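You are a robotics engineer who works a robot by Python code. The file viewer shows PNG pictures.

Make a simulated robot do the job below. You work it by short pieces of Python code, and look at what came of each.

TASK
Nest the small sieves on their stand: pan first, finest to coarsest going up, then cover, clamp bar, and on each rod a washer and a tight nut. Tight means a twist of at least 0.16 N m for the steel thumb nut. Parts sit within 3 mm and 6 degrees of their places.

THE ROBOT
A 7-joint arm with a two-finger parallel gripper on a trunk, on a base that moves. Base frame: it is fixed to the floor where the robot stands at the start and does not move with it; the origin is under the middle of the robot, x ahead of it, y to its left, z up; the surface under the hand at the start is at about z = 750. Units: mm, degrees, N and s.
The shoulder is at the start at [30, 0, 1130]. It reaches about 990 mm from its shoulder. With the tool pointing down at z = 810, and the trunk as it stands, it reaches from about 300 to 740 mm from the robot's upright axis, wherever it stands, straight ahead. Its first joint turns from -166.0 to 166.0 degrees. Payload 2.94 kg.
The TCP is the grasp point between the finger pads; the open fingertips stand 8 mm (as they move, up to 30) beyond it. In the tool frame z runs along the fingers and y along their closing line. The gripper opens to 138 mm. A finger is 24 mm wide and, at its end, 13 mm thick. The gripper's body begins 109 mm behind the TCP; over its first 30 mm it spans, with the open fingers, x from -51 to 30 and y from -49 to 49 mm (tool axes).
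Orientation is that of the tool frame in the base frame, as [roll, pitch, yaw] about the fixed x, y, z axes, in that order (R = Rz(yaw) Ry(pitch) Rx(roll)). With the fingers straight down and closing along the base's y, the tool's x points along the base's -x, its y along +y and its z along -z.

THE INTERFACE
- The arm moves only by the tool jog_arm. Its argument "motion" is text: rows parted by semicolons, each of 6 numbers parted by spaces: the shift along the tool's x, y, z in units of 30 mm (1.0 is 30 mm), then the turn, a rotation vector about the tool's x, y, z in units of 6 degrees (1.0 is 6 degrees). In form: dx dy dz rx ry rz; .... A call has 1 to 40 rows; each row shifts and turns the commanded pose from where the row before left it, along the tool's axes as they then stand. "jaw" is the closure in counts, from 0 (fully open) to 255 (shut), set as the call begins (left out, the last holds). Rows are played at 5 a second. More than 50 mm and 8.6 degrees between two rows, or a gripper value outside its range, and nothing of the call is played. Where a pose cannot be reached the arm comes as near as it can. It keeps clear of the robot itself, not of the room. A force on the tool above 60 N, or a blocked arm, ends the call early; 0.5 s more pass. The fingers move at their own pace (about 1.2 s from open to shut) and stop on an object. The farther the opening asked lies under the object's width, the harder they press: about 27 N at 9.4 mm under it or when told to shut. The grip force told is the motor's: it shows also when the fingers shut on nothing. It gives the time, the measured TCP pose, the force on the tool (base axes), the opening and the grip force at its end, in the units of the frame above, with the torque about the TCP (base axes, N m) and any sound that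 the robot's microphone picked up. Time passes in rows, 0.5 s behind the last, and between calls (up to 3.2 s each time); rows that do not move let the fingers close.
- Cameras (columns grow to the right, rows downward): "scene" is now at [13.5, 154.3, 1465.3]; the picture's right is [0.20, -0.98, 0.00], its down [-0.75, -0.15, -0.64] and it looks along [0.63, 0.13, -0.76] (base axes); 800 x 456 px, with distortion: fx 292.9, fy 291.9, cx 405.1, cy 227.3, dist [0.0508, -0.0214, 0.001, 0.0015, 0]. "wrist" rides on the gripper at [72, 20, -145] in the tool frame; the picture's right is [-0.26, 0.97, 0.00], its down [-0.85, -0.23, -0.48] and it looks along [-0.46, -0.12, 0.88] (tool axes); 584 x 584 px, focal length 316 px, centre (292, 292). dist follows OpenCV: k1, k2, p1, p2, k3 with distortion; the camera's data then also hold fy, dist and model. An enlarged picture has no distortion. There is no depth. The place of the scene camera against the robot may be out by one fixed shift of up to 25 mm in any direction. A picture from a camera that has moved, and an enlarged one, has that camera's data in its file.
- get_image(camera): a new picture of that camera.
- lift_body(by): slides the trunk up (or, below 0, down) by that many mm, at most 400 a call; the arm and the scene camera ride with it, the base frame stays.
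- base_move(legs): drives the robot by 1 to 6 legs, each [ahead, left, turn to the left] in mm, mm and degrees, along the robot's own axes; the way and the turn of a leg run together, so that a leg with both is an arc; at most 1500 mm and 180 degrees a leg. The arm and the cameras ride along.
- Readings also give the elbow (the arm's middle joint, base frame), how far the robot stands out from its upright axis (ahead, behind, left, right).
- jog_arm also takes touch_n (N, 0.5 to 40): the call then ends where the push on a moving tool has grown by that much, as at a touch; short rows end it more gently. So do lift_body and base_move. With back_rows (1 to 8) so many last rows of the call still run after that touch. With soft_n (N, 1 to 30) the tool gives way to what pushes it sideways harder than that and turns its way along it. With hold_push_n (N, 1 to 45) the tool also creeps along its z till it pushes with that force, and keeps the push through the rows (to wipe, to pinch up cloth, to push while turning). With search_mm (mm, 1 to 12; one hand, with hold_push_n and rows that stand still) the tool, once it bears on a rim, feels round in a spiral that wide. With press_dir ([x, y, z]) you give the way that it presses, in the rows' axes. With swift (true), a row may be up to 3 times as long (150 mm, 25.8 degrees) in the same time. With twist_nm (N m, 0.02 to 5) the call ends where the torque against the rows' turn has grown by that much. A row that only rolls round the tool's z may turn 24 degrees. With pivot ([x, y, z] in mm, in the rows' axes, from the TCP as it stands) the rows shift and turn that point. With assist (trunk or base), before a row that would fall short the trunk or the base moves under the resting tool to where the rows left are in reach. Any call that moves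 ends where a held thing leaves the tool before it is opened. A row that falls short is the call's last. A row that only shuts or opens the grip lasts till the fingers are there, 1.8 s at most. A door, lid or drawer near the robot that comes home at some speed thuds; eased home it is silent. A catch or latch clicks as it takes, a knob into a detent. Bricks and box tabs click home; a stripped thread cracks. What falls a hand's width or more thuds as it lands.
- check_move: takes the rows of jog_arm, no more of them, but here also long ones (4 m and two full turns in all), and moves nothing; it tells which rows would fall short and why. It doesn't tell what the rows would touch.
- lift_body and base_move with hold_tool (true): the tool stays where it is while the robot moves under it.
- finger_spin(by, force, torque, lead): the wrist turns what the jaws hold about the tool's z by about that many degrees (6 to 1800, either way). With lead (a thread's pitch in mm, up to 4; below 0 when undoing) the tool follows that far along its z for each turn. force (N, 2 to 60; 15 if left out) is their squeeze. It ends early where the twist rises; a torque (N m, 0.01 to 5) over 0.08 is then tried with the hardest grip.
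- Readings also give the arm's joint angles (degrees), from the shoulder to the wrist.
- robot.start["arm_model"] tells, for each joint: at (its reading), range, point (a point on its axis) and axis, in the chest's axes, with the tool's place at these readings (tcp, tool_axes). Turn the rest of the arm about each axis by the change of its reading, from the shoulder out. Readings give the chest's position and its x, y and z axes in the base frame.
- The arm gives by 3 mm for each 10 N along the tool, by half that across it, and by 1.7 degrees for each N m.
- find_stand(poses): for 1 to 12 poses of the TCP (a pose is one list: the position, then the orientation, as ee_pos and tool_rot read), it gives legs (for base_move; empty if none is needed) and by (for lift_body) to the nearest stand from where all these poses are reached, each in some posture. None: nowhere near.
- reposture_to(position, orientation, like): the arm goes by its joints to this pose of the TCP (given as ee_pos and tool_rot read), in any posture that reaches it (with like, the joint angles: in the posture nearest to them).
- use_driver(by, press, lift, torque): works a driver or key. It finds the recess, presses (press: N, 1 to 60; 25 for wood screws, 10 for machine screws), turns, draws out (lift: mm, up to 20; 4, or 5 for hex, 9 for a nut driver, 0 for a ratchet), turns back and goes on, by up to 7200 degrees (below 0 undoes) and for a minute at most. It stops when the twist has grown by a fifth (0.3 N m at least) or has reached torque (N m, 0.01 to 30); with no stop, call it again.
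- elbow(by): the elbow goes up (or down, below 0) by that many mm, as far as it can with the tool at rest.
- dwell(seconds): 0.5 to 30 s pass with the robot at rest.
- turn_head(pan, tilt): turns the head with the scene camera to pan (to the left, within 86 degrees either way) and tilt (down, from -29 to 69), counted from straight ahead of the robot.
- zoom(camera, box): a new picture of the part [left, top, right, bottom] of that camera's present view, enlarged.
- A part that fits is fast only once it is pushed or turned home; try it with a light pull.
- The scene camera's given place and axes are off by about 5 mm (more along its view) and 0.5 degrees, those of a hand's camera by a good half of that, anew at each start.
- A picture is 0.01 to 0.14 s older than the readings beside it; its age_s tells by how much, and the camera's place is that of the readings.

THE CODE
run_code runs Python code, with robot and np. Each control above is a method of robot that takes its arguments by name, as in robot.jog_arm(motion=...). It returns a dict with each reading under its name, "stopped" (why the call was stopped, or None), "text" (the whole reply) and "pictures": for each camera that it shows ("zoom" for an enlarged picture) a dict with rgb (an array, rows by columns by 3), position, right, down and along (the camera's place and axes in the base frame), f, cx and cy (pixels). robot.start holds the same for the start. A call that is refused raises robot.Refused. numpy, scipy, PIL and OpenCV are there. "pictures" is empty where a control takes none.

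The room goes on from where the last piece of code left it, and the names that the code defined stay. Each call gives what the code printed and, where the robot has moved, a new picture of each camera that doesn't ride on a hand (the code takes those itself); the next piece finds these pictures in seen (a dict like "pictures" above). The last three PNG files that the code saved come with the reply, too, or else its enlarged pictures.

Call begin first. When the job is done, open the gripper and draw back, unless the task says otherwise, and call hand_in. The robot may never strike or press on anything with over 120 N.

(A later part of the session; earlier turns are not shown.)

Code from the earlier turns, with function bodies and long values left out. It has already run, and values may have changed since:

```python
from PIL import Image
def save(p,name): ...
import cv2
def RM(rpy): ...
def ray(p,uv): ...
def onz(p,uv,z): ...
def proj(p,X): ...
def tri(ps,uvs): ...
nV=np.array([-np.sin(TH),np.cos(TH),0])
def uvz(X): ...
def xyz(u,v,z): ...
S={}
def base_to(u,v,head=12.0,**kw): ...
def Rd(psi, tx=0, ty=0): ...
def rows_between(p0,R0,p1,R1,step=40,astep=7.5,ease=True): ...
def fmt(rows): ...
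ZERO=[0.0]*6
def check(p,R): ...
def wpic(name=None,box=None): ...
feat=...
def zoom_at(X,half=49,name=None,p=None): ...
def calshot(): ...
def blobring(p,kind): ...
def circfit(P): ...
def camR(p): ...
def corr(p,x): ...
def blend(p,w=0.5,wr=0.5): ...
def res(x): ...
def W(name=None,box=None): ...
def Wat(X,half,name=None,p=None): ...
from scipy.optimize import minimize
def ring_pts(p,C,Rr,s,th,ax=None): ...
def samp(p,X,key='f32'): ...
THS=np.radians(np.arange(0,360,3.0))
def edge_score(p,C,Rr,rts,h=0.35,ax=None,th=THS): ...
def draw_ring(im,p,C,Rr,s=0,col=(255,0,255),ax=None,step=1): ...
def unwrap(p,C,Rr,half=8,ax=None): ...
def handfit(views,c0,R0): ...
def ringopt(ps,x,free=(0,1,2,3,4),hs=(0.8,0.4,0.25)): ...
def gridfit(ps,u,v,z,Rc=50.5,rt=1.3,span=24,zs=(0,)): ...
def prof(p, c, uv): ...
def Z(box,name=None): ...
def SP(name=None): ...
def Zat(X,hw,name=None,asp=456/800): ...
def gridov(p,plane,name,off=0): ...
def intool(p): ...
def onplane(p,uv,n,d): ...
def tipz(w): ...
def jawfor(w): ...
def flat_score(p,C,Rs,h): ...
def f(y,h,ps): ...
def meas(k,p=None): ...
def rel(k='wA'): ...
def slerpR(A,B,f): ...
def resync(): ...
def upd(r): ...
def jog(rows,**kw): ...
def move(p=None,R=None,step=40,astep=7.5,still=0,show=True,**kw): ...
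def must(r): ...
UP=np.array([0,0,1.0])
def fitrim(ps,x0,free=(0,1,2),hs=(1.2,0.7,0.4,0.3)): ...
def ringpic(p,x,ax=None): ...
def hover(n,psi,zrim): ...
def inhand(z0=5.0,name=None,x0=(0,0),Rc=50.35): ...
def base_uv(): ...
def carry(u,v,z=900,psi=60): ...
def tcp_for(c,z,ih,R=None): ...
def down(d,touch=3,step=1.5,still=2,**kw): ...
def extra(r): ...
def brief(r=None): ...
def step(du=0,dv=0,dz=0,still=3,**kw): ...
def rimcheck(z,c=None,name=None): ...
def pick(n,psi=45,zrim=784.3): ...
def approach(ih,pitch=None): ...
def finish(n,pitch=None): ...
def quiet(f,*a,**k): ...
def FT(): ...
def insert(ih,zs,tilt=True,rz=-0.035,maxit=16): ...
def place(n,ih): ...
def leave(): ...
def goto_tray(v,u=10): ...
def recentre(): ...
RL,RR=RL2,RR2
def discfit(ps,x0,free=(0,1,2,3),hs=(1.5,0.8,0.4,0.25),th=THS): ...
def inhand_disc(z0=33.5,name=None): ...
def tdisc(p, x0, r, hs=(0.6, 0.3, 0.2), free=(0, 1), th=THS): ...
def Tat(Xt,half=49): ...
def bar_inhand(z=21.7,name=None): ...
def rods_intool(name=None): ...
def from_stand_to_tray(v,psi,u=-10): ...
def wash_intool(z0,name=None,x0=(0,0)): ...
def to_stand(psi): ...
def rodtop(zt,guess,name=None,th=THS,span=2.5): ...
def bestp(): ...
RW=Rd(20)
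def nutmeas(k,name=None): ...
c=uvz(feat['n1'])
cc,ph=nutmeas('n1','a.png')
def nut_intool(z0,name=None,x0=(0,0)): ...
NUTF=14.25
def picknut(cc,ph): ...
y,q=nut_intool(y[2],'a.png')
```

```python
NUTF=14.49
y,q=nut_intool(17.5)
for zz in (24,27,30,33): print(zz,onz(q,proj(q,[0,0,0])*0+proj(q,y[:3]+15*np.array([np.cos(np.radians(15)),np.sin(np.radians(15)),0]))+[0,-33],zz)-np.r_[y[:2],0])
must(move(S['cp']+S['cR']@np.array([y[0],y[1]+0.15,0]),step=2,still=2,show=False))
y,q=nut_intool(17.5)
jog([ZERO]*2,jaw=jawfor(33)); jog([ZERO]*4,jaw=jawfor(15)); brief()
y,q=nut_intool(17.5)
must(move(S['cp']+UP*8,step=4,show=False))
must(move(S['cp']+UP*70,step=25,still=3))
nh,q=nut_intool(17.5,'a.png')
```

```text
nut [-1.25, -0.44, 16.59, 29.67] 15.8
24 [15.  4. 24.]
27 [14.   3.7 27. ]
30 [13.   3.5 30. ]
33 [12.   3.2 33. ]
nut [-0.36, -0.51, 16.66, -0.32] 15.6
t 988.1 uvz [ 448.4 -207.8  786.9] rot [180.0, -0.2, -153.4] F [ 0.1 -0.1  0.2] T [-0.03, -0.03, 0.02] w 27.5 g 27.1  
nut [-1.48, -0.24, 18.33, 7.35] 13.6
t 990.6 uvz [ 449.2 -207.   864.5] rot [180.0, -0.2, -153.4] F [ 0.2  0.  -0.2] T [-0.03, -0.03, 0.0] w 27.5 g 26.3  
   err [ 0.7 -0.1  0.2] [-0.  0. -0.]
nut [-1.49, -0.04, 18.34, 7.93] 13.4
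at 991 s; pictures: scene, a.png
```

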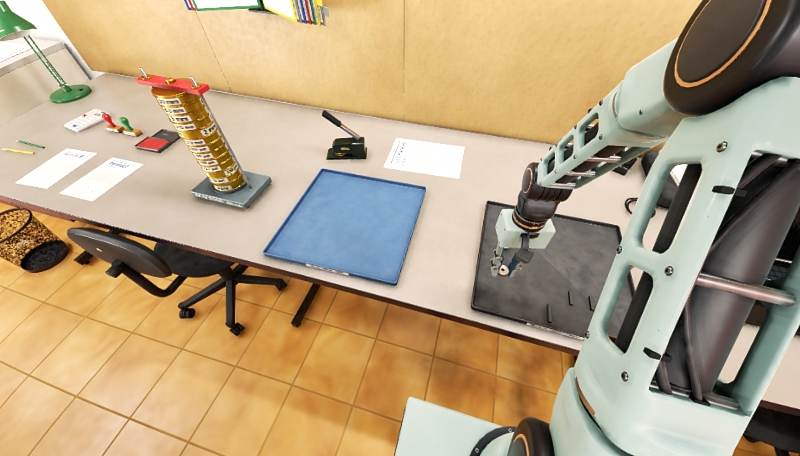

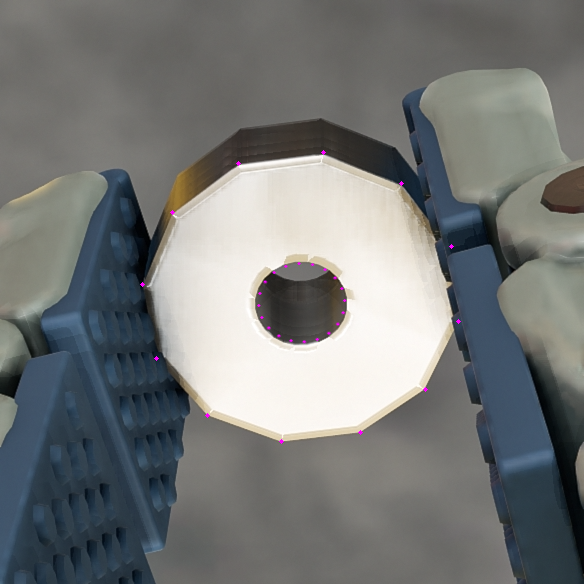

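```python
Pkeep,Rkeep=S['cp'].copy(),S['cR'].copy()
bu,bv=base_uv()
must(move(xyz(bu+420,bv+200,1100),Rd(15),show=False))
print(check(xyz(bu+420,bv+200,1400),Rd(15,0,-25)))
move(xyz(bu+420,bv+200,1400),Rd(15,0,-25),show=True,still=2)
upd(robot.turn_head(pan=5,tilt=10))
Zat(S['p']+S['R'][:,2]*22+nV*12,40,'a.png');
```

```text
every row is in reach
t 995.5 uvz [ 412.8  -23.5 1400.3] rot [179.7, 24.9, -152.9] F [ 0.2 -0.1 -0.4] T [-0.0, -0.01, -0.02] w 27.5 g 27.0  
   err [-1.2 -0.7  0.3] [0.2 0.2 0.2]
at 997 s; pictures: scene, a.png
```

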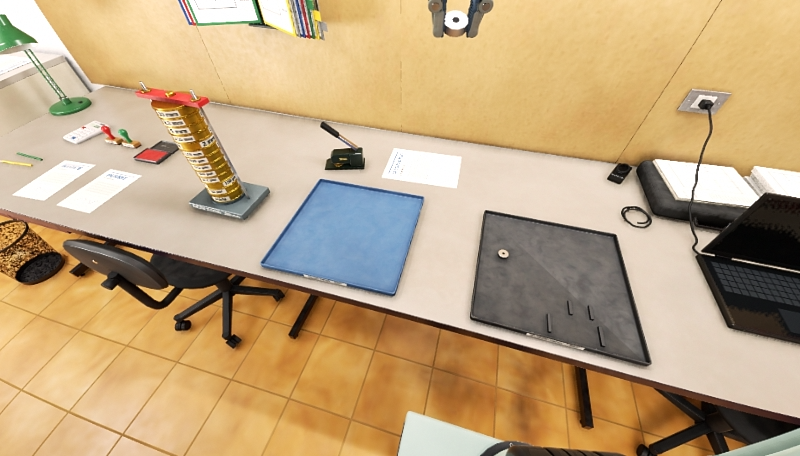

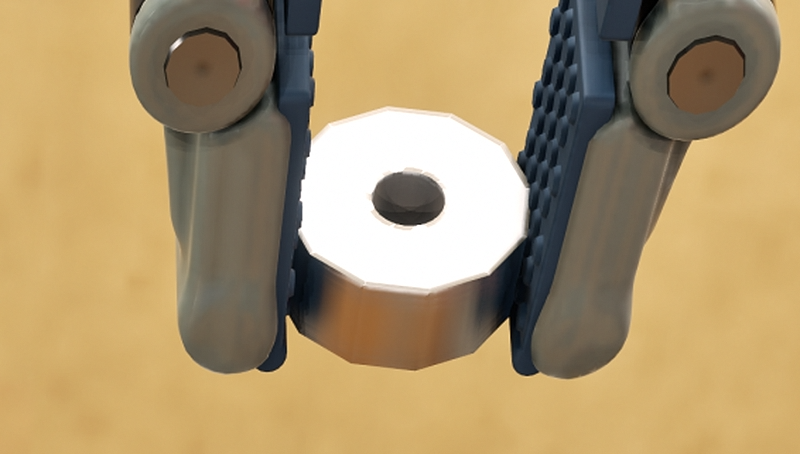

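```python
print(S['r']['head pan, tilt'],S['r']['stopped'],extra(S['r']))
print(check(xyz(bu+400,bv+200,1390),Rd(15,0,12)))
move(xyz(bu+400,bv+200,1390),Rd(15,0,12),show=True,still=2)
r=upd(robot.turn_head(pan=5,tilt=15)); print(r['head pan, tilt'])
Zat(S['p']+S['R'][:,2]*22+nV*12,45,'a.png');
```

```text
[14.7, 48.3] None cut short: leg 1
would fall short: row 2 (row 2: joint 6 at its end (1 is at the shoulder); short by 7.0 mm and 14.0 degrees; the last pose is in reach with the trunk moved by 100.0 mm; with assist the robot looks for a place from which the rows are in reach)
t 998.0 uvz [ 401.9  -22.9 1394.6] rot [179.9, 3.2, -153.0] F [ 0.1  0.2 -0.7] T [-0.03, 0.03, 0.01] w 27.5 g 26.4  out of reach, approached as far as the arm can: row 5 (row 5: joint 6 at its end (1 is at the shoulder); short by 4.0 mm and 7.0 degrees)
   err [ 7.9 -0.   4.6] [  4.  -14.7  -0. ]
[5.0, 15.0]
at 999 s; pictures: scene, a.png
```

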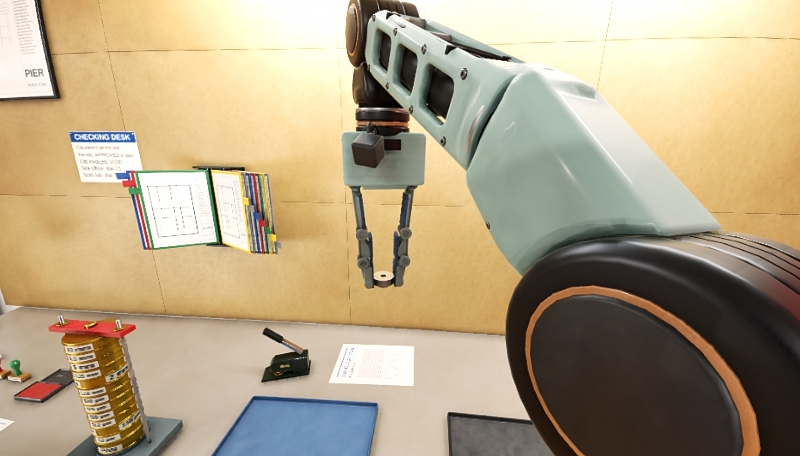

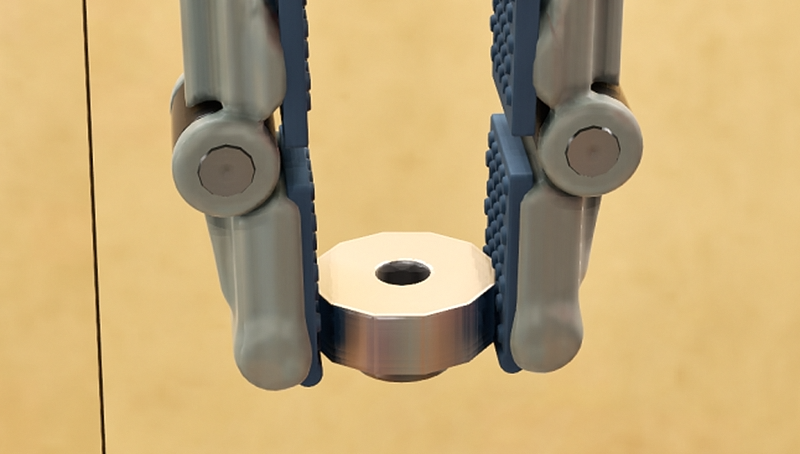

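```python
upd(robot.turn_head(pan=15,tilt=50)); print(S['r']['head pan, tilt'])
must(move(xyz(bu+430,bv+100,1100),Rd(15),show=False))
must(move(Pkeep,Rkeep,show=False))
must(move(np.r_[Pkeep[:2],793],Rkeep,step=15,still=2,show=False))
nh,q=nut_intool(18)
r=down(11,touch=2.5,step=0.8); jog([ZERO]*3); brief()
jog([ZERO]*4,jaw=jawfor(36)); 
y,q=nut_intool(18)
def nut_fixz(z):
    y,q=quiet(nut_intool,z); d=y[:3]-q['position']; c=q['position']+d*(z-q['position'][2])/d[2]; print('nut at z',z,c.round(2).tolist(),'(free z %.1f, ang %.1f)'%(y[2],y[3])); return c
c=nut_fixz(18)
must(move(S['cp']+S['cR']@np.array([c[0],c[1]+0.15,0]),step=2,still=2,show=False))
c=nut_fixz(18); y,q=nut_intool(18,'a.png'); brief()
```

```text
[15.0, 50.1]
nut [-1.62, 0.02, 18.49, 8.46] 13.0
t 1010.1 uvz [ 448.2 -206.8  787.6] rot [-179.9, -0.3, -153.4] F [-0.5 -0.5  0.1] T [-0.02, -0.02, 0.0] w 27.5 g 27.0 stopped in row 12: the force on the tool changed by as much as was asked 
   err [-0.1  0.3  5.8] [-0.1  0.1 -0. ]
t 1010.7 uvz [ 448.2 -206.8  787.6] rot [-179.9, -0.3, -153.4] F [ 0.5  0.  -0.1] T [0.0, 0.01, 0.02] w 27.5 g 27.0  
nut [-1.16, -0.01, 18.06, -21.43] 15.5
nut at z 18 [-1.17, 0.04, 18.0] (free z 18.5, ang 8.5)
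nut at z 18 [-0.16, 0.01, 18.0] (free z 18.5, ang 8.5)
nut [-0.34, -0.04, 18.41, 8.48] 15.5
t 1012.6 uvz [ 450.  -207.3  787.2] rot [-179.9, -0.3, -153.4] F [ 0.   0.7 -0.1] T [0.0, 0.0, 0.03] w 36.1 g 0.0
at 1013 s; pictures: scene, a.png
```

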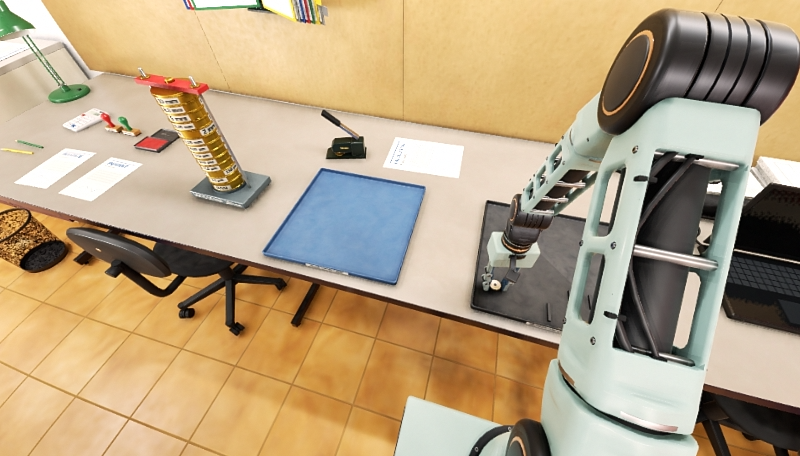

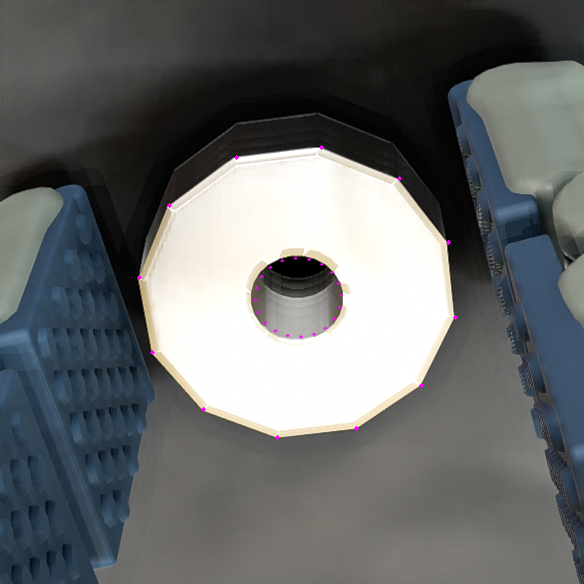

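```python
jog([ZERO]*2,jaw=jawfor(31)); jog([ZERO]*4,jaw=jawfor(15)); brief()
must(move(S['cp']+UP*8,step=4,show=False))
must(move(S['cp']+UP*70,step=25,still=3,show=False))
nh=nut_fixz(18.3)
def to_stand(psi):
    carry(15,490,z=1000,psi=psi)
    upd(robot.lift_body(by=90))
    must(move(xyz(440,600,1215),Rd(psi),step=30,show=False))
to_stand(20); brief()
must(move(np.r_[RL[:2],1212]-RW[:,0]*24,RW,step=25,show=False))
must(move(np.r_[RL[:2],1189]-RW[:,0]*24,RW,step=8,still=3))
P,R=bestp(); g=R.T@(RL-P); print(g)
y,p,q=rodtop(g[2],g,'a.png'); nh=nut_fixz(18.3); print(S['r']['joint angles'],S['r']['text'].split('\n')[-1])
```

```text
t 1015.0 uvz [ 450.  -207.3  787.2] rot [-179.9, -0.3, -153.4] F [ 0.3  0.2 -0.1] T [0.0, 0.05, 0.02] w 27.8 g 26.9  
nut at z 18.3 [-0.34, -0.04, 18.3] (free z 18.2, ang 8.3)
base [ 14.6 485.1] 11.8 None 
t 1030.1 uvz [ 441.2  598.2 1216.5] rot [179.8, 0.2, -147.8] F [-0.1  0.  -1.3] T [0.03, 0.01, 0.01] w 27.8 g 26.8  
t 1034.6 uvz [ 614.8  806.9 1187.9] rot [-179.7, -0.1, -147.8] F [ 0.4 -0.4 -0.5] T [-0.04, 0.02, 0.03] w 27.8 g 27.3  
   err [-0.5 -1.7 -1.1] [-0.3 -0.   0.2]
[23.7  1.9 39.5]
rod in tool [24.52, 0.87, 39.46, 2.85] 6.2
nut at z 18.3 [-0.26, -0.02, 18.3] (free z 18.2, ang 7.4)
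[-25.7, 52.4, 12.7, 36.5, -10.4, 91.9, 12.9] head pan, tilt: [15.0, 50.1]
at 1035 s; pictures: scene, a.png
```

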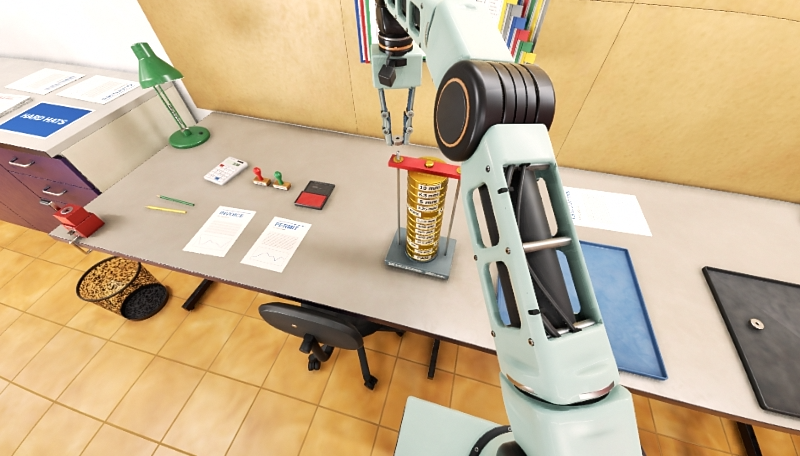

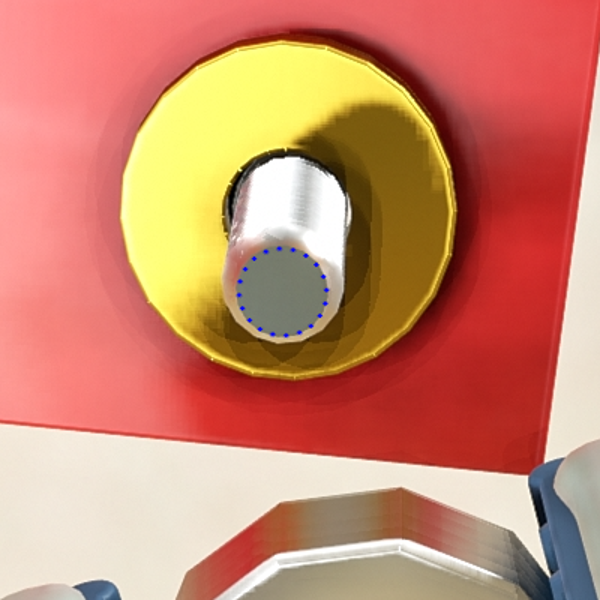

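```python
DW=19.3
def washer_arc(zw,guess,th=THS,span=2.5,name=None):
    p,q=Tat([guess[0],guess[1],zw])
    g=max(((edge_score(q,np.array([guess[0]+dx,guess[1]+dy,zw]),11.9,[0],0.3,th=th),guess[0]+dx,guess[1]+dy) for dx in np.arange(-span,span+.1,0.3) for dy in np.arange(-span,span+.1,0.3)))
    y,sc=tdisc(q,[g[1],g[2],zw],11.9,hs=(0.25,0.12),th=th)
    im=q['rgb'].copy()
    for uv in proj(q,ring_pts(q,y[:3],11.9,0,th[::2]).reshape(-1,3)): cv2.circle(im,(int(uv[0]),int(uv[1])),1,(0,0,255),-1)
    if name: Image.fromarray(im).save(name)
    print('washer in tool',y.round(2).tolist(),round(sc,1)); return y
ARC=np.radians(np.arange(-55,56,2.0)+15-12)   # ring angles are counted from nU
wv=washer_arc(y[2]+DW,y[:2]); wv2=washer_arc(y[2]+DW,y[:2],th=ARC)
OFF=y[:2]-wv2[:2]; print('rod - washer',OFF)
P=S['cp']+S['cR']@np.array([y[0]-nh[0],y[1]-nh[1],0]); P[2]=1186
must(move(P,RW,step=6,still=3))
def rod_by_washer(RX,name=None):
    P,R=bestp(); g=R.T@(RX-P); w=washer_arc(g[2]+DW,-OFF,th=ARC,span=1.8,name=name); e=w[:2]+OFF; print('by readings',g,'by washer',e.round(2).tolist()); return e,g
e,g=rod_by_washer(RL,'a.png')
```

```text
washer in tool [25.03, 0.96, 58.76, 11.9] 11.0
washer in tool [25.0, 0.94, 58.76, 11.9] 12.2
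rod - washer [-0.5 -0.1]
t 1036.7 uvz [ 592.6  800.  1184.6] rot [-179.7, -0.1, -147.8] F [-0.2  0.3 -0.6] T [-0.01, 0.01, 0.0] w 27.8 g 27.2  
   err [ 1.  -0.5 -1.4] [-0.3 -0.   0.2]
washer in tool [1.04, -0.36, 56.04, 11.9] 11.7
by readings [ 0.2 -0.3 36.7] by washer [0.55, -0.43]
at 1037 s; pictures: scene, a.png
```

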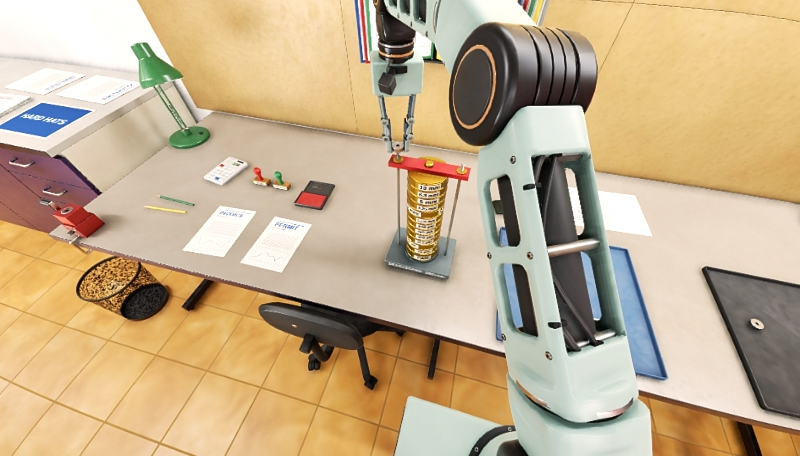

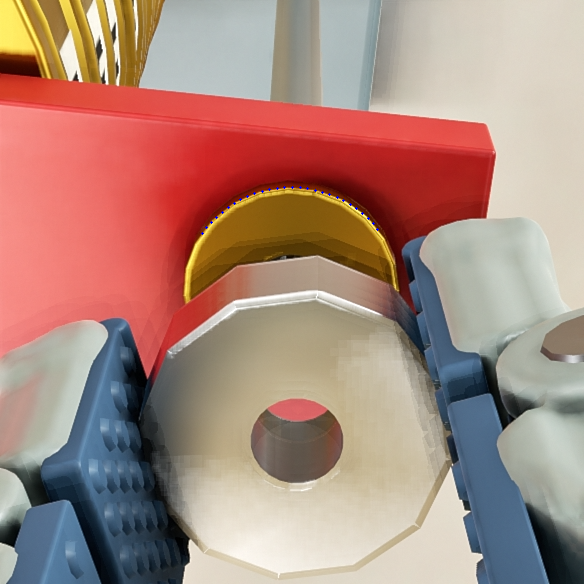

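```python
must(move(S['cp']+S['cR']@np.array([0.75,-0.4,0])-UP*0.8,RW,step=2,still=3,show=False))
e,g=rod_by_washer(RL)
r=down(8,touch=2.5,step=0.6); jog([ZERO]*3); brief()
e,g=rod_by_washer(RL,'a.png')
```

```text
washer in tool [-0.68, -0.09, 55.99, 11.9] 11.6
by readings [-1.9  0.3 36.7] by washer [-1.17, -0.16]
t 1041.0 uvz [ 592.4  799.6 1178. ] rot [179.8, 0.1, -148.3] F [ 0.1 -0.4 -0.1] T [0.04, 0.0, 0.01] w 27.8 g 27.2  
   err [ 1.  -0.1  1.1] [ 0.2 -0.  -0.2]
t 1041.7 uvz [ 592.4  799.7 1178. ] rot [179.8, 0.1, -148.3] F [ 0.4  0.1 -0.6] T [-0.01, 0.0, -0.01] w 27.8 g 27.1  
washer in tool [-0.29, -0.1, 48.39, 11.9] 11.7
by readings [-1.2  0.2 29.1] by washer [-0.77, -0.17]
at 1042 s; pictures: scene, a.png
```

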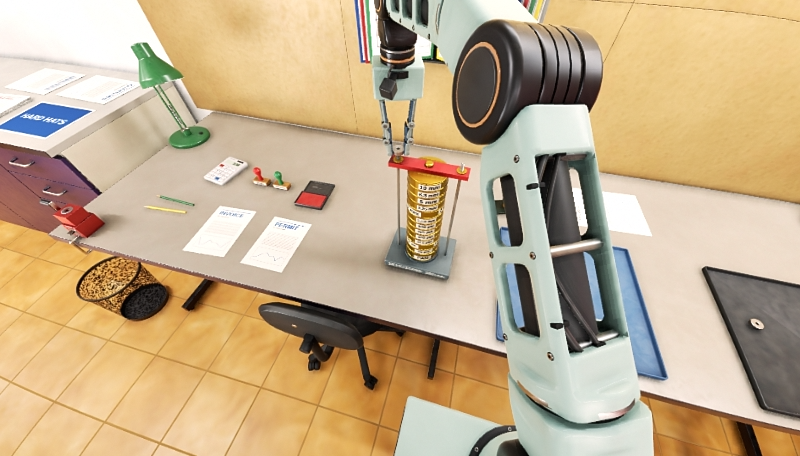

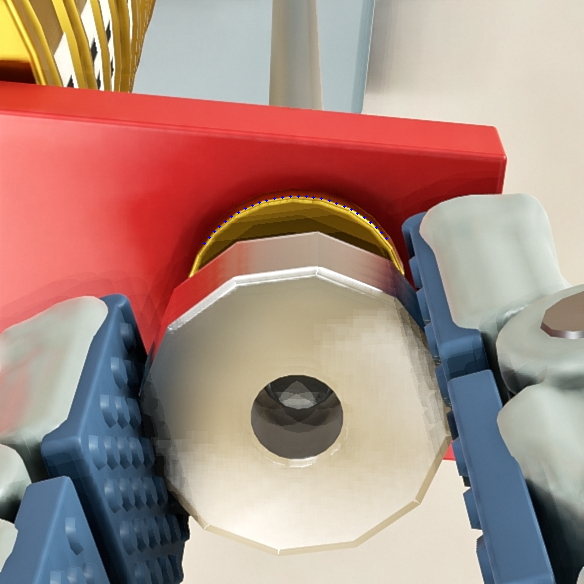

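```python
r=down(8,touch=2.5,step=0.6); jog([ZERO]*3); brief()
e,g=rod_by_washer(RL,'a.png'); nut_fixz(18.3);
```

```text
t 1045.6 uvz [ 591.7  800.  1168.1] rot [179.8, 0.1, -148.3] F [ 0.   0.6 -0.2] T [-0.03, -0.01, 0.02] w 27.8 g 26.6  
   err [ 0.   0.3 -1.1] [ 0.1 -0.  -0.2]
t 1046.3 uvz [ 591.7  799.9 1168.1] rot [179.8, 0.1, -148.3] F [-0.3  2.3  0.2] T [0.02, -0.0, -0.04] w 27.8 g 26.9  
washer in tool [-0.49, -0.37, 39.21, 11.9] 9.5
by readings [-1.7  0.2 19.9] by washer [-0.98, -0.44]
nut at z 18.3 [-0.17, -0.01, 18.3] (free z 18.4, ang 8.6)
at 1046 s; pictures: scene, a.png
```

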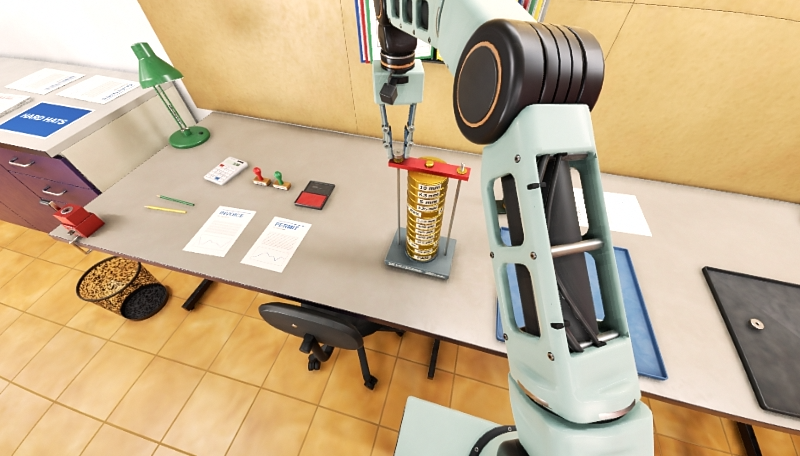

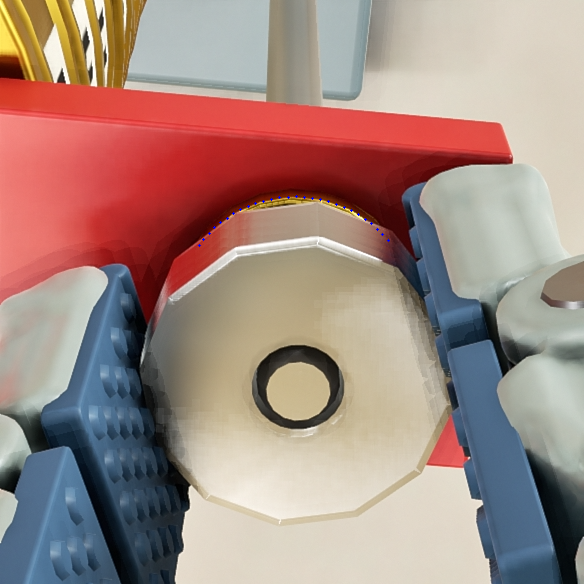

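```python
step(dv=0.4)
r=down(7,touch=3,step=0.5); jog([ZERO]*3); brief()
P,R=bestp(); g=R.T@(RL-P); print(g)
y,p,q=rodtop(g[2],[0,0],'a.png',span=1); nut_fixz(18.3)
Zat(RL,30,'b.png');
```

```text
t 1047.2 uvz [ 591.7  799.9 1168.1] rot [179.8, 0.1, -148.3] F [-0.5  2.9  0.1] T [0.03, -0.03, -0.01] w 27.8 g 26.8  
t 1048.6 uvz [ 591.7  800.  1168.1] rot [179.8, 0.1, -148.4] F [-0.4  2.1  0.1] T [0.07, -0.0, -0.02] w 27.8 g 27.0 stopped in row 4: the force on the tool changed by as much as was asked 
   err [ 0.  -0.2  6.2] [ 0.1 -0.  -0.2]
t 1049.2 uvz [ 591.7  800.  1168.1] rot [179.8, 0.1, -148.4] F [-0.3  2.4  0.6] T [0.01, 0.02, 0.0] w 27.8 g 27.0  
[-1.8  0.2 19.9]
rod in tool [-1.32, -0.2, 19.91, 2.85] 7.3
nut at z 18.3 [-0.2, -0.19, 18.3] (free z 18.0, ang 6.3)
at 1049 s; pictures: scene, a.png, b.png
```

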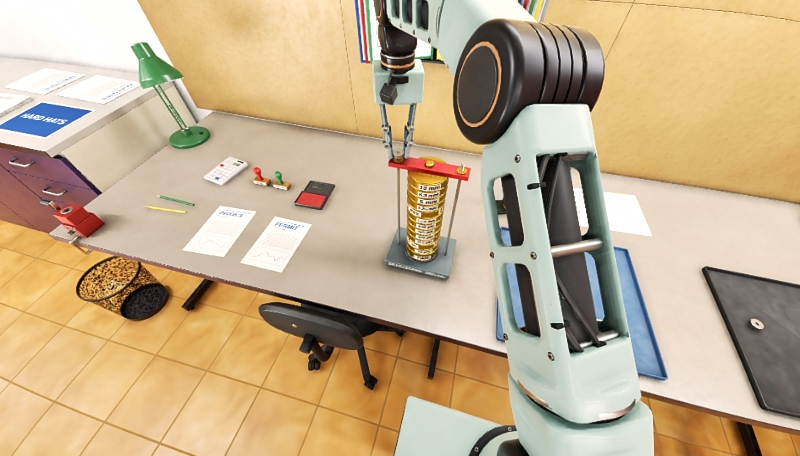

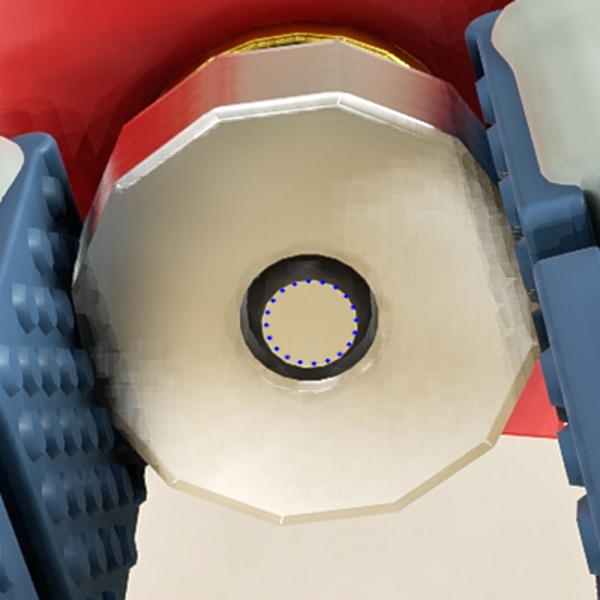

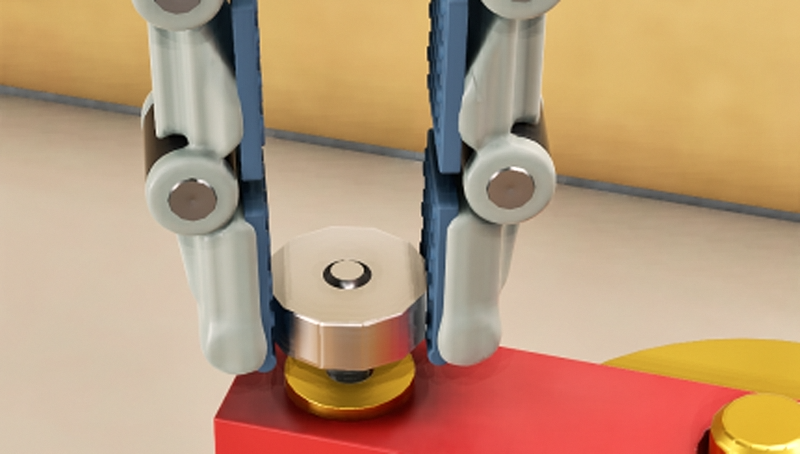

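```python
step(dv=0.5)
def spin_rows(deg,per=10,lead=0):
    n=int(np.ceil(abs(deg)/per)); a=deg/n; return [[0,0,lead*a/360/30,0,0,a/6]]*n
def state():
    r=S['r']; print('J7',r['joint angles'][6],[l for l in r['text'].split('\n') if l.startswith('joints allow')])
r=jog(spin_rows(120)+[ZERO]*2,hold_push_n=3,twist_nm=0.12); brief(); state()
nut_fixz(18.3); Zat(RL,30,'b.png');
```

```text
t 1050.1 uvz [ 591.7  799.9 1168.1] rot [179.8, 0.0, -148.4] F [-2.2  0.6 -0.1] T [-0.01, -0.02, -0.01] w 27.8 g 26.4  
t 1053.2 uvz [ 590.2  799.  1167.8] rot [-180.0, -0.3, 91.8] F [0.7 3.  2.3] T [0.01, 0.01, 0.01] w 27.8 g 26.5  
J7 126.7 ["joints allow a turn about the tool's z of: [50.0, -320.0]"]
nut at z 18.3 [0.13, 0.02, 18.3] (free z 20.8, ang 5.9)
at 1053 s; pictures: scene, b.png
```

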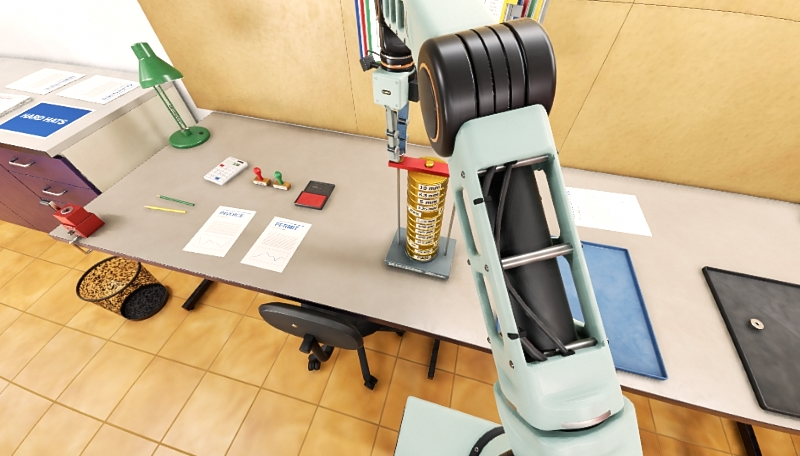

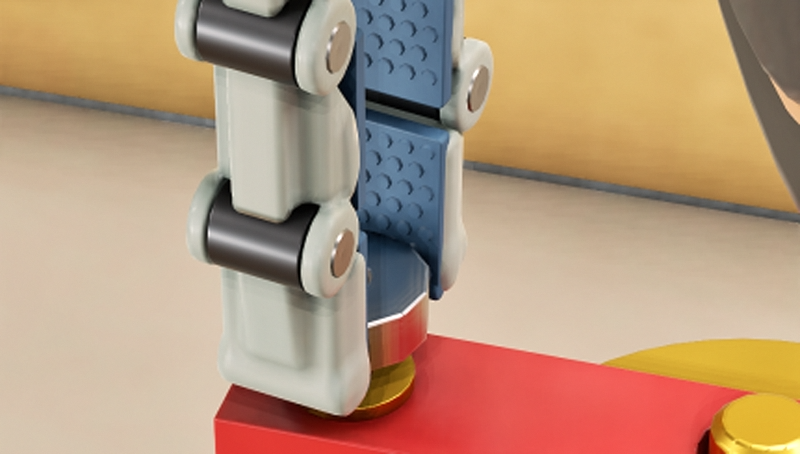

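```python
r=upd(robot.finger_spin(by=360,force=15,torque=0.07,lead=1.25)); brief(); state()
Zat(RL,30,'b.png'); save(Tat([0,0,18])[0],'a.png')
```

```text
t 1078.2 uvz [ 592.   799.5 1167.7] rot [-179.9, -0.6, 91.9] F [-0.   0.3 -0.1] T [0.05, 0.04, 0.02] w 42.0 g 0.0  fingers rolled: 360.0 | strokes: 3
J7 125.5 []
at 1078 s; pictures: scene, b.png, a.png
```

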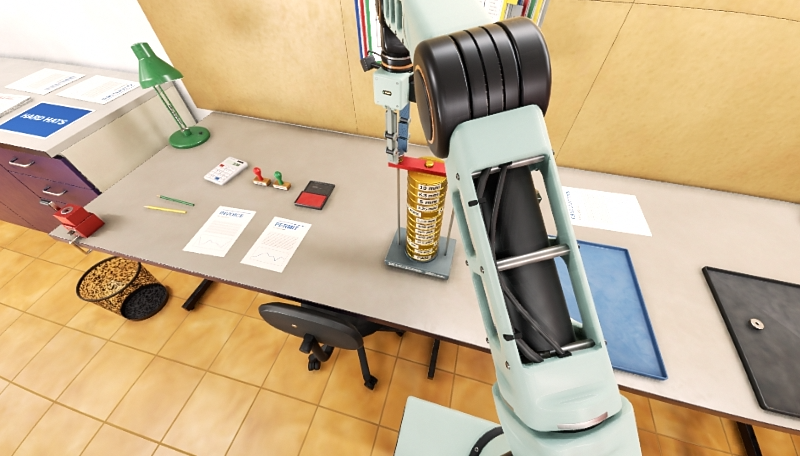

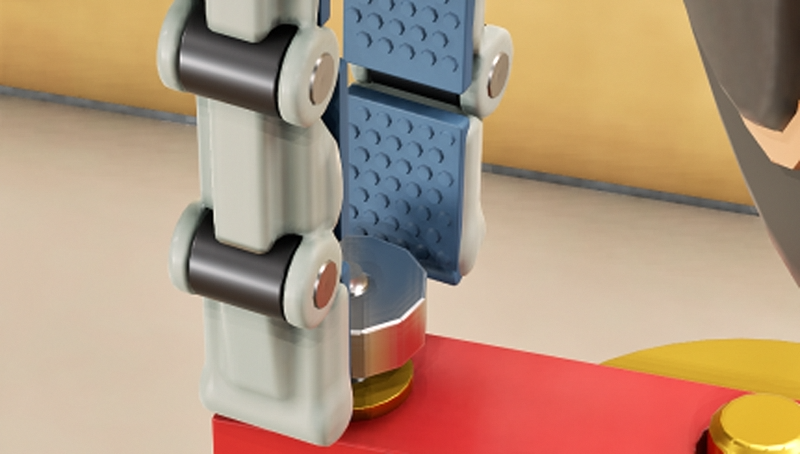

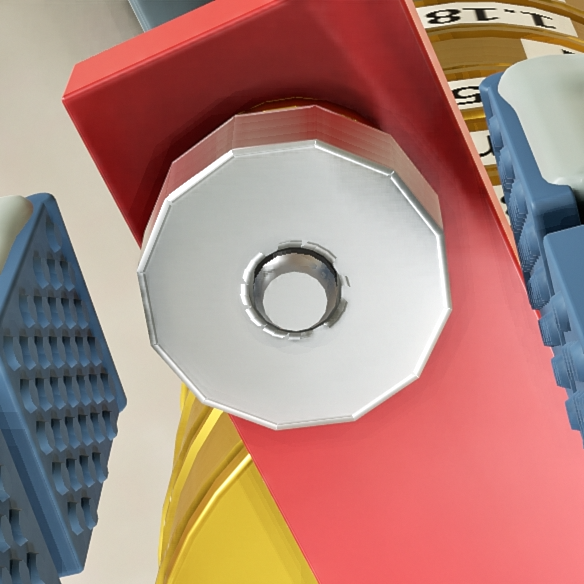

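```python
y,q=nut_intool(19); P,R=bestp(); print('nut top z',(P+R@y[:3])[2],uvz(P+R@y[:3]))
must(move(S['cp']+UP*45,step=12,show=False))
must(move(S['cp'],Rd(20),still=2,show=False))
Zat(xyz(591,722,1130),45,'b.png')
from_stand_to_tray(-230,20)
c=uvz(feat['n2'])
must(move(xyz(c[0],c[1],825),Rd(20),jaw=jawfor(42),still=4))
cc,ph=nutmeas('n2','a.png')
```

```text
nut [0.28, -0.2, 18.86, 8.56] 13.7
nut top z 1148.2736084075866 [ 592.   800.  1148.3]
base [  -8.1 -232.5] 12.0 None 
t 1099.7 uvz [ 601.4 -223.7  824.7] rot [-179.8, -0.1, -147.8] F [ 0.4 -0.1  0.1] T [-0.01, 0.02, 0.03] w 42.0 g 0.0  
   err [ 0.3  0.3 -0.3] [-0.2  0.   0.2]
n2 [601.14, -223.2] r 14.58 14.24 14.97 corner dir 2.8
at 1100 s; pictures: scene, b.png, a.png
```

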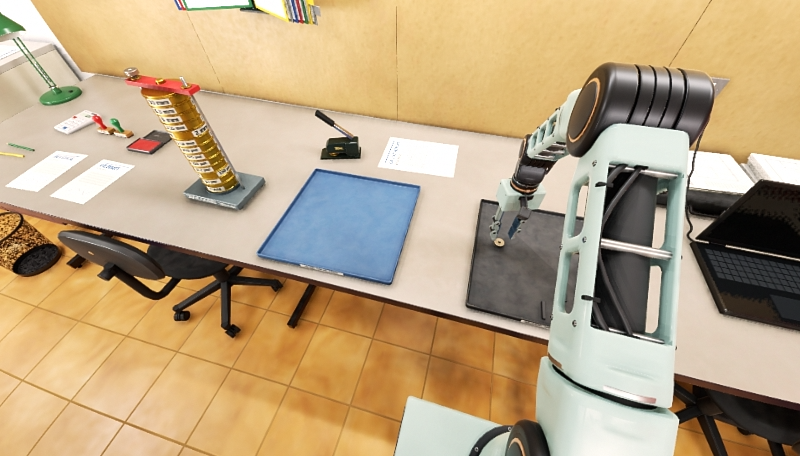

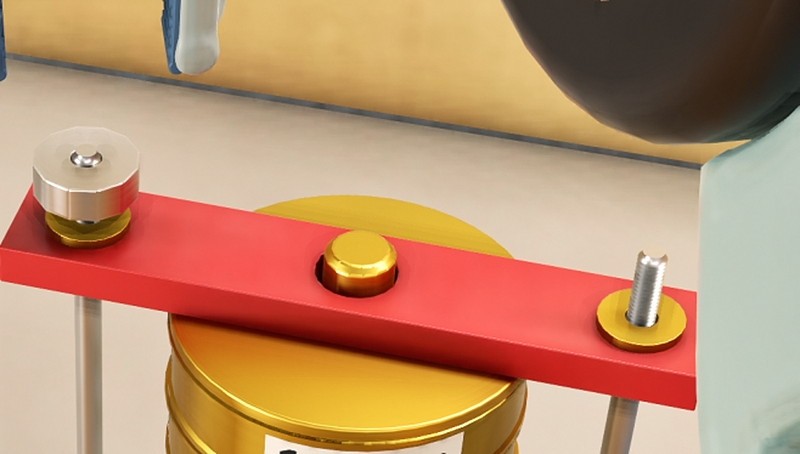

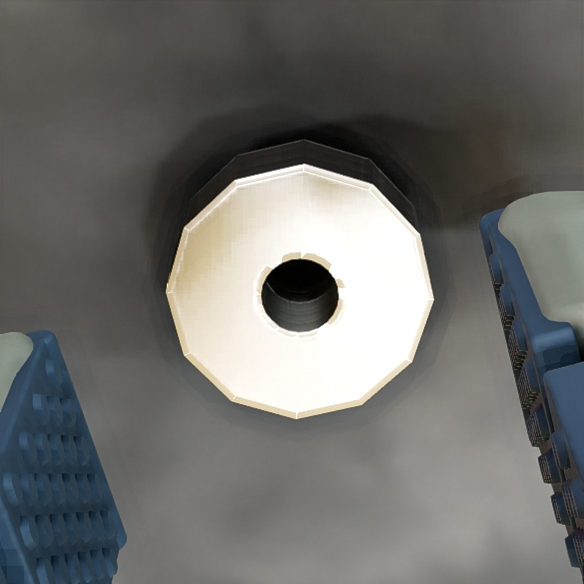

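```python
Rn=Rd((ph+15)%30)
must(move(xyz(cc[0],cc[1],805),Rn,step=10,still=1,show=False))
must(move(xyz(cc[0],cc[1],792),Rn,step=5,touch_n=3,still=1,show=False))
r=down(12,touch=2.5,step=0.8); jog([ZERO]*3); brief()
c=nut_fixz(14.7)
must(move(S['cp']+S['cR']@np.array([c[0],c[1],0])+UP*3.7,Rn,step=2,still=2,show=False)); brief()
c=nut_fixz(18.3)
jog([ZERO]*2,jaw=jawfor(33)); jog([ZERO]*4,jaw=jawfor(15)); brief()
c=nut_fixz(18.3); y,q=nut_intool(18.3,'a.png')
```

```text
t 1105.0 uvz [ 598.6 -222.5  783.7] rot [-179.8, -0.2, -150.2] F [ 0.4 -0.1 -0.4] T [0.01, 0.01, 0.02] w 42.0 g 0.0 stopped in row 14: the force on the tool changed by as much as was asked 
   err [-2.1  0.9  3.6] [-0.2  0.1 -0. ]
t 1105.6 uvz [ 598.6 -222.6  783.7] rot [-179.8, -0.2, -150.2] F [-0.1 -0.   0.2] T [-0.04, 0.02, 0.03] w 42.0 g 0.1  
nut at z 14.7 [0.69, -0.27, 14.7] (free z 14.4, ang 0.0)
t 1106.7 uvz [ 600.6 -222.9  786.8] rot [179.5, 0.3, -150.2] F [-0.1  0.  -0.2] T [-0.0, -0.02, 0.0] w 42.0 g 0.0  
nut at z 18.3 [0.27, -0.36, 18.3] (free z 18.0, ang -0.2)
t 1108.9 uvz [ 600.6 -223.   786.7] rot [179.5, 0.3, -150.2] F [-0.2 -0.   0.1] T [-0.01, 0.0, -0.01] w 28.4 g 26.6  
nut at z 18.3 [-0.25, 0.08, 18.3] (free z 18.6, ang 8.8)
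nut [-0.39, 0.05, 18.57, 9.18] 13.9
at 1109 s; pictures: scene, a.png
```

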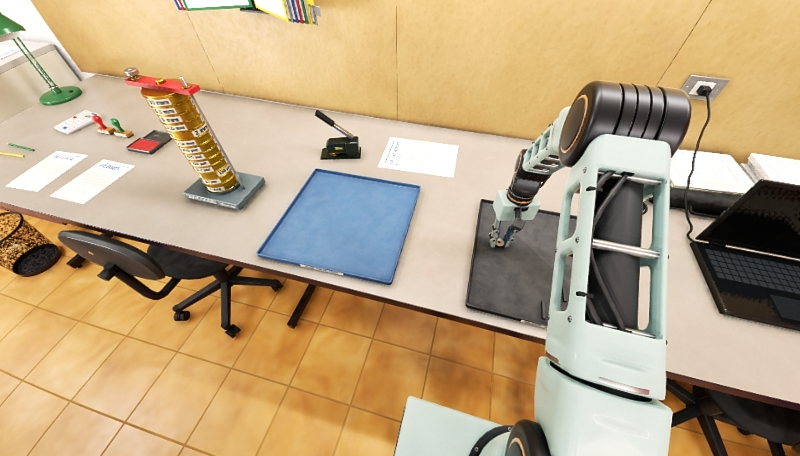

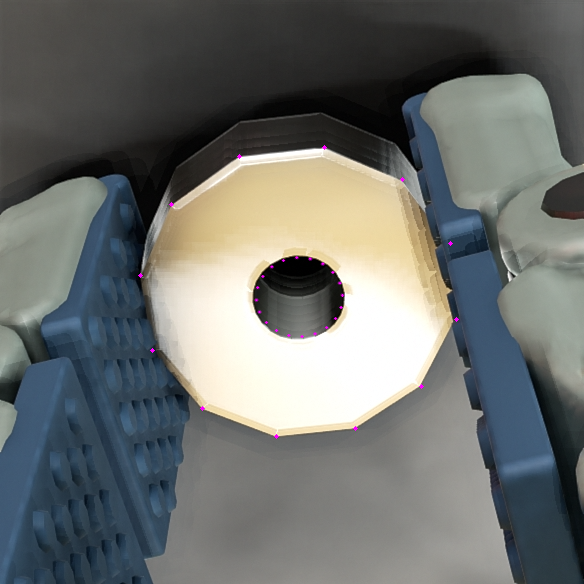

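```python
must(move(S['cp']+UP*8,step=4,show=False))
must(move(S['cp']+UP*70,step=25,still=3,show=False))
nh=nut_fixz(18.3)
to_stand(20); brief()
must(move(np.r_[RR[:2],1212]-RW[:,0]*24,RW,step=25,show=False))
must(move(np.r_[RR[:2],1189]-RW[:,0]*24,RW,step=8,still=3))
P,R=bestp(); g=R.T@(RR-P); print(g)
y,p,q=rodtop(g[2],g,'b.png'); nh=nut_fixz(18.3)
wv2=washer_arc(y[2]+DW,y[:2],th=ARC); OFF=y[:2]-wv2[:2]; print('rod - washer',OFF)
P=S['cp']+S['cR']@np.array([y[0]-nh[0],y[1]-nh[1],0]); P[2]=1186
must(move(P,RW,step=6,still=3))
e,g=rod_by_washer(RR,'a.png')
```

```text
nut at z 18.3 [-0.23, 0.07, 18.3] (free z 18.4, ang 8.8)
base [ 11.7 487.4] 12.3 None 
t 1123.9 uvz [ 439.6  601.7 1213.4] rot [-179.7, 0.3, -148.0] F [ 0.6  0.2 -0.7] T [0.04, 0.01, 0.0] w 28.4 g 26.5  
t 1127.8 uvz [ 611.6  650.7 1188.6] rot [179.8, -0.1, -148.0] F [-0.3  0.2 -0.5] T [0.03, 0.01, 0.02] w 28.4 g 27.0  
   err [-0.3 -0.7 -0.4] [ 0.2  0.2 -0. ]
[23.9 -0.5 40.1]
rod in tool [23.39, 0.29, 40.13, 2.85] 6.0
nut at z 18.3 [-0.39, 0.18, 18.3] (free z 17.5, ang 10.7)
washer in tool [24.2, 0.57, 59.43, 11.9] 12.0
rod - washer [-0.8 -0.3]
t 1129.5 uvz [ 588.9  644.3 1185.9] rot [179.8, -0.1, -148.0] F [ 0.  -0.3 -0.5] T [0.01, -0.01, 0.01] w 28.4 g 26.8  
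   err [-0.5  1.2 -0.1] [ 0.2  0.2 -0. ]
washer in tool [0.24, 0.39, 56.87, 11.9] 11.3
by readings [-0.7 -0.9 37.6] by washer [-0.57, 0.11]
at 1130 s; pictures: scene, b.png, a.png
```

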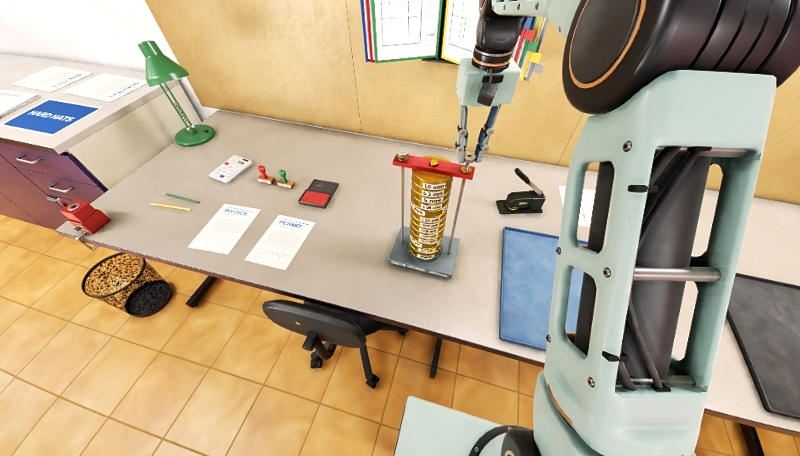

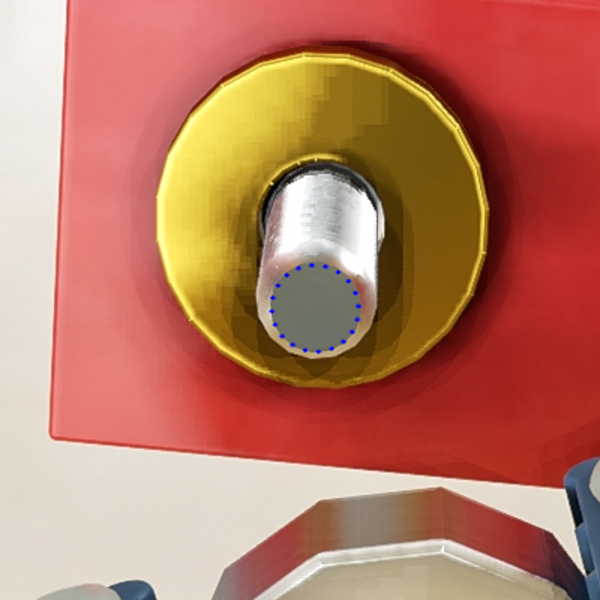

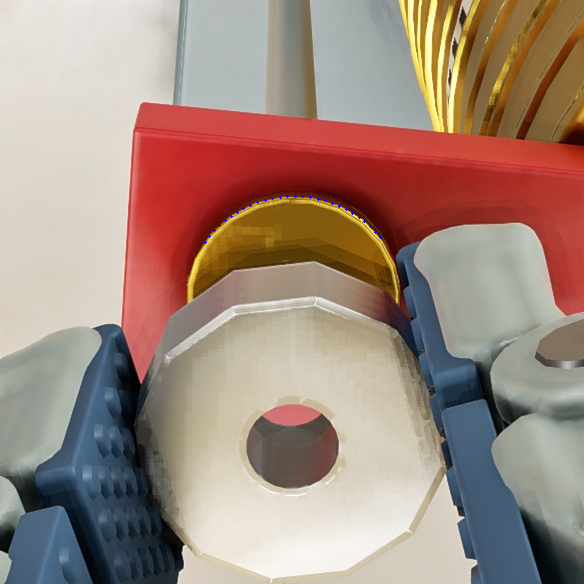

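```python
r=down(22,touch=3,step=0.6); jog([ZERO]*3); brief()
P,R=bestp(); g=R.T@(RR-P); print(g)
nut_fixz(18.3); save(Tat([0,0,18])[0],'a.png')
Zat(RR+nV*8,30,'b.png');
```

```text
t 1136.2 uvz [ 588.7  643.2 1170.1] rot [179.6, -0.1, -147.9] F [-1.6  2.1 -0.4] T [0.03, 0.03, 0.0] w 28.4 g 27.1 stopped in row 31: the force on the tool changed by as much as was asked 
   err [-0.7 -0.3  6.1] [0.3 0.2 0.1]
t 1136.9 uvz [ 588.7  643.2 1170.1] rot [179.6, -0.2, -147.8] F [-1.9  1.8 -0.2] T [0.01, 0.02, 0.0] w 28.4 g 26.9  
[-0.9 -0.4 20.6]
nut at z 18.3 [0.33, 0.09, 18.3] (free z 23.1, ang 9.0)
at 1137 s; pictures: scene, a.png, b.png
```

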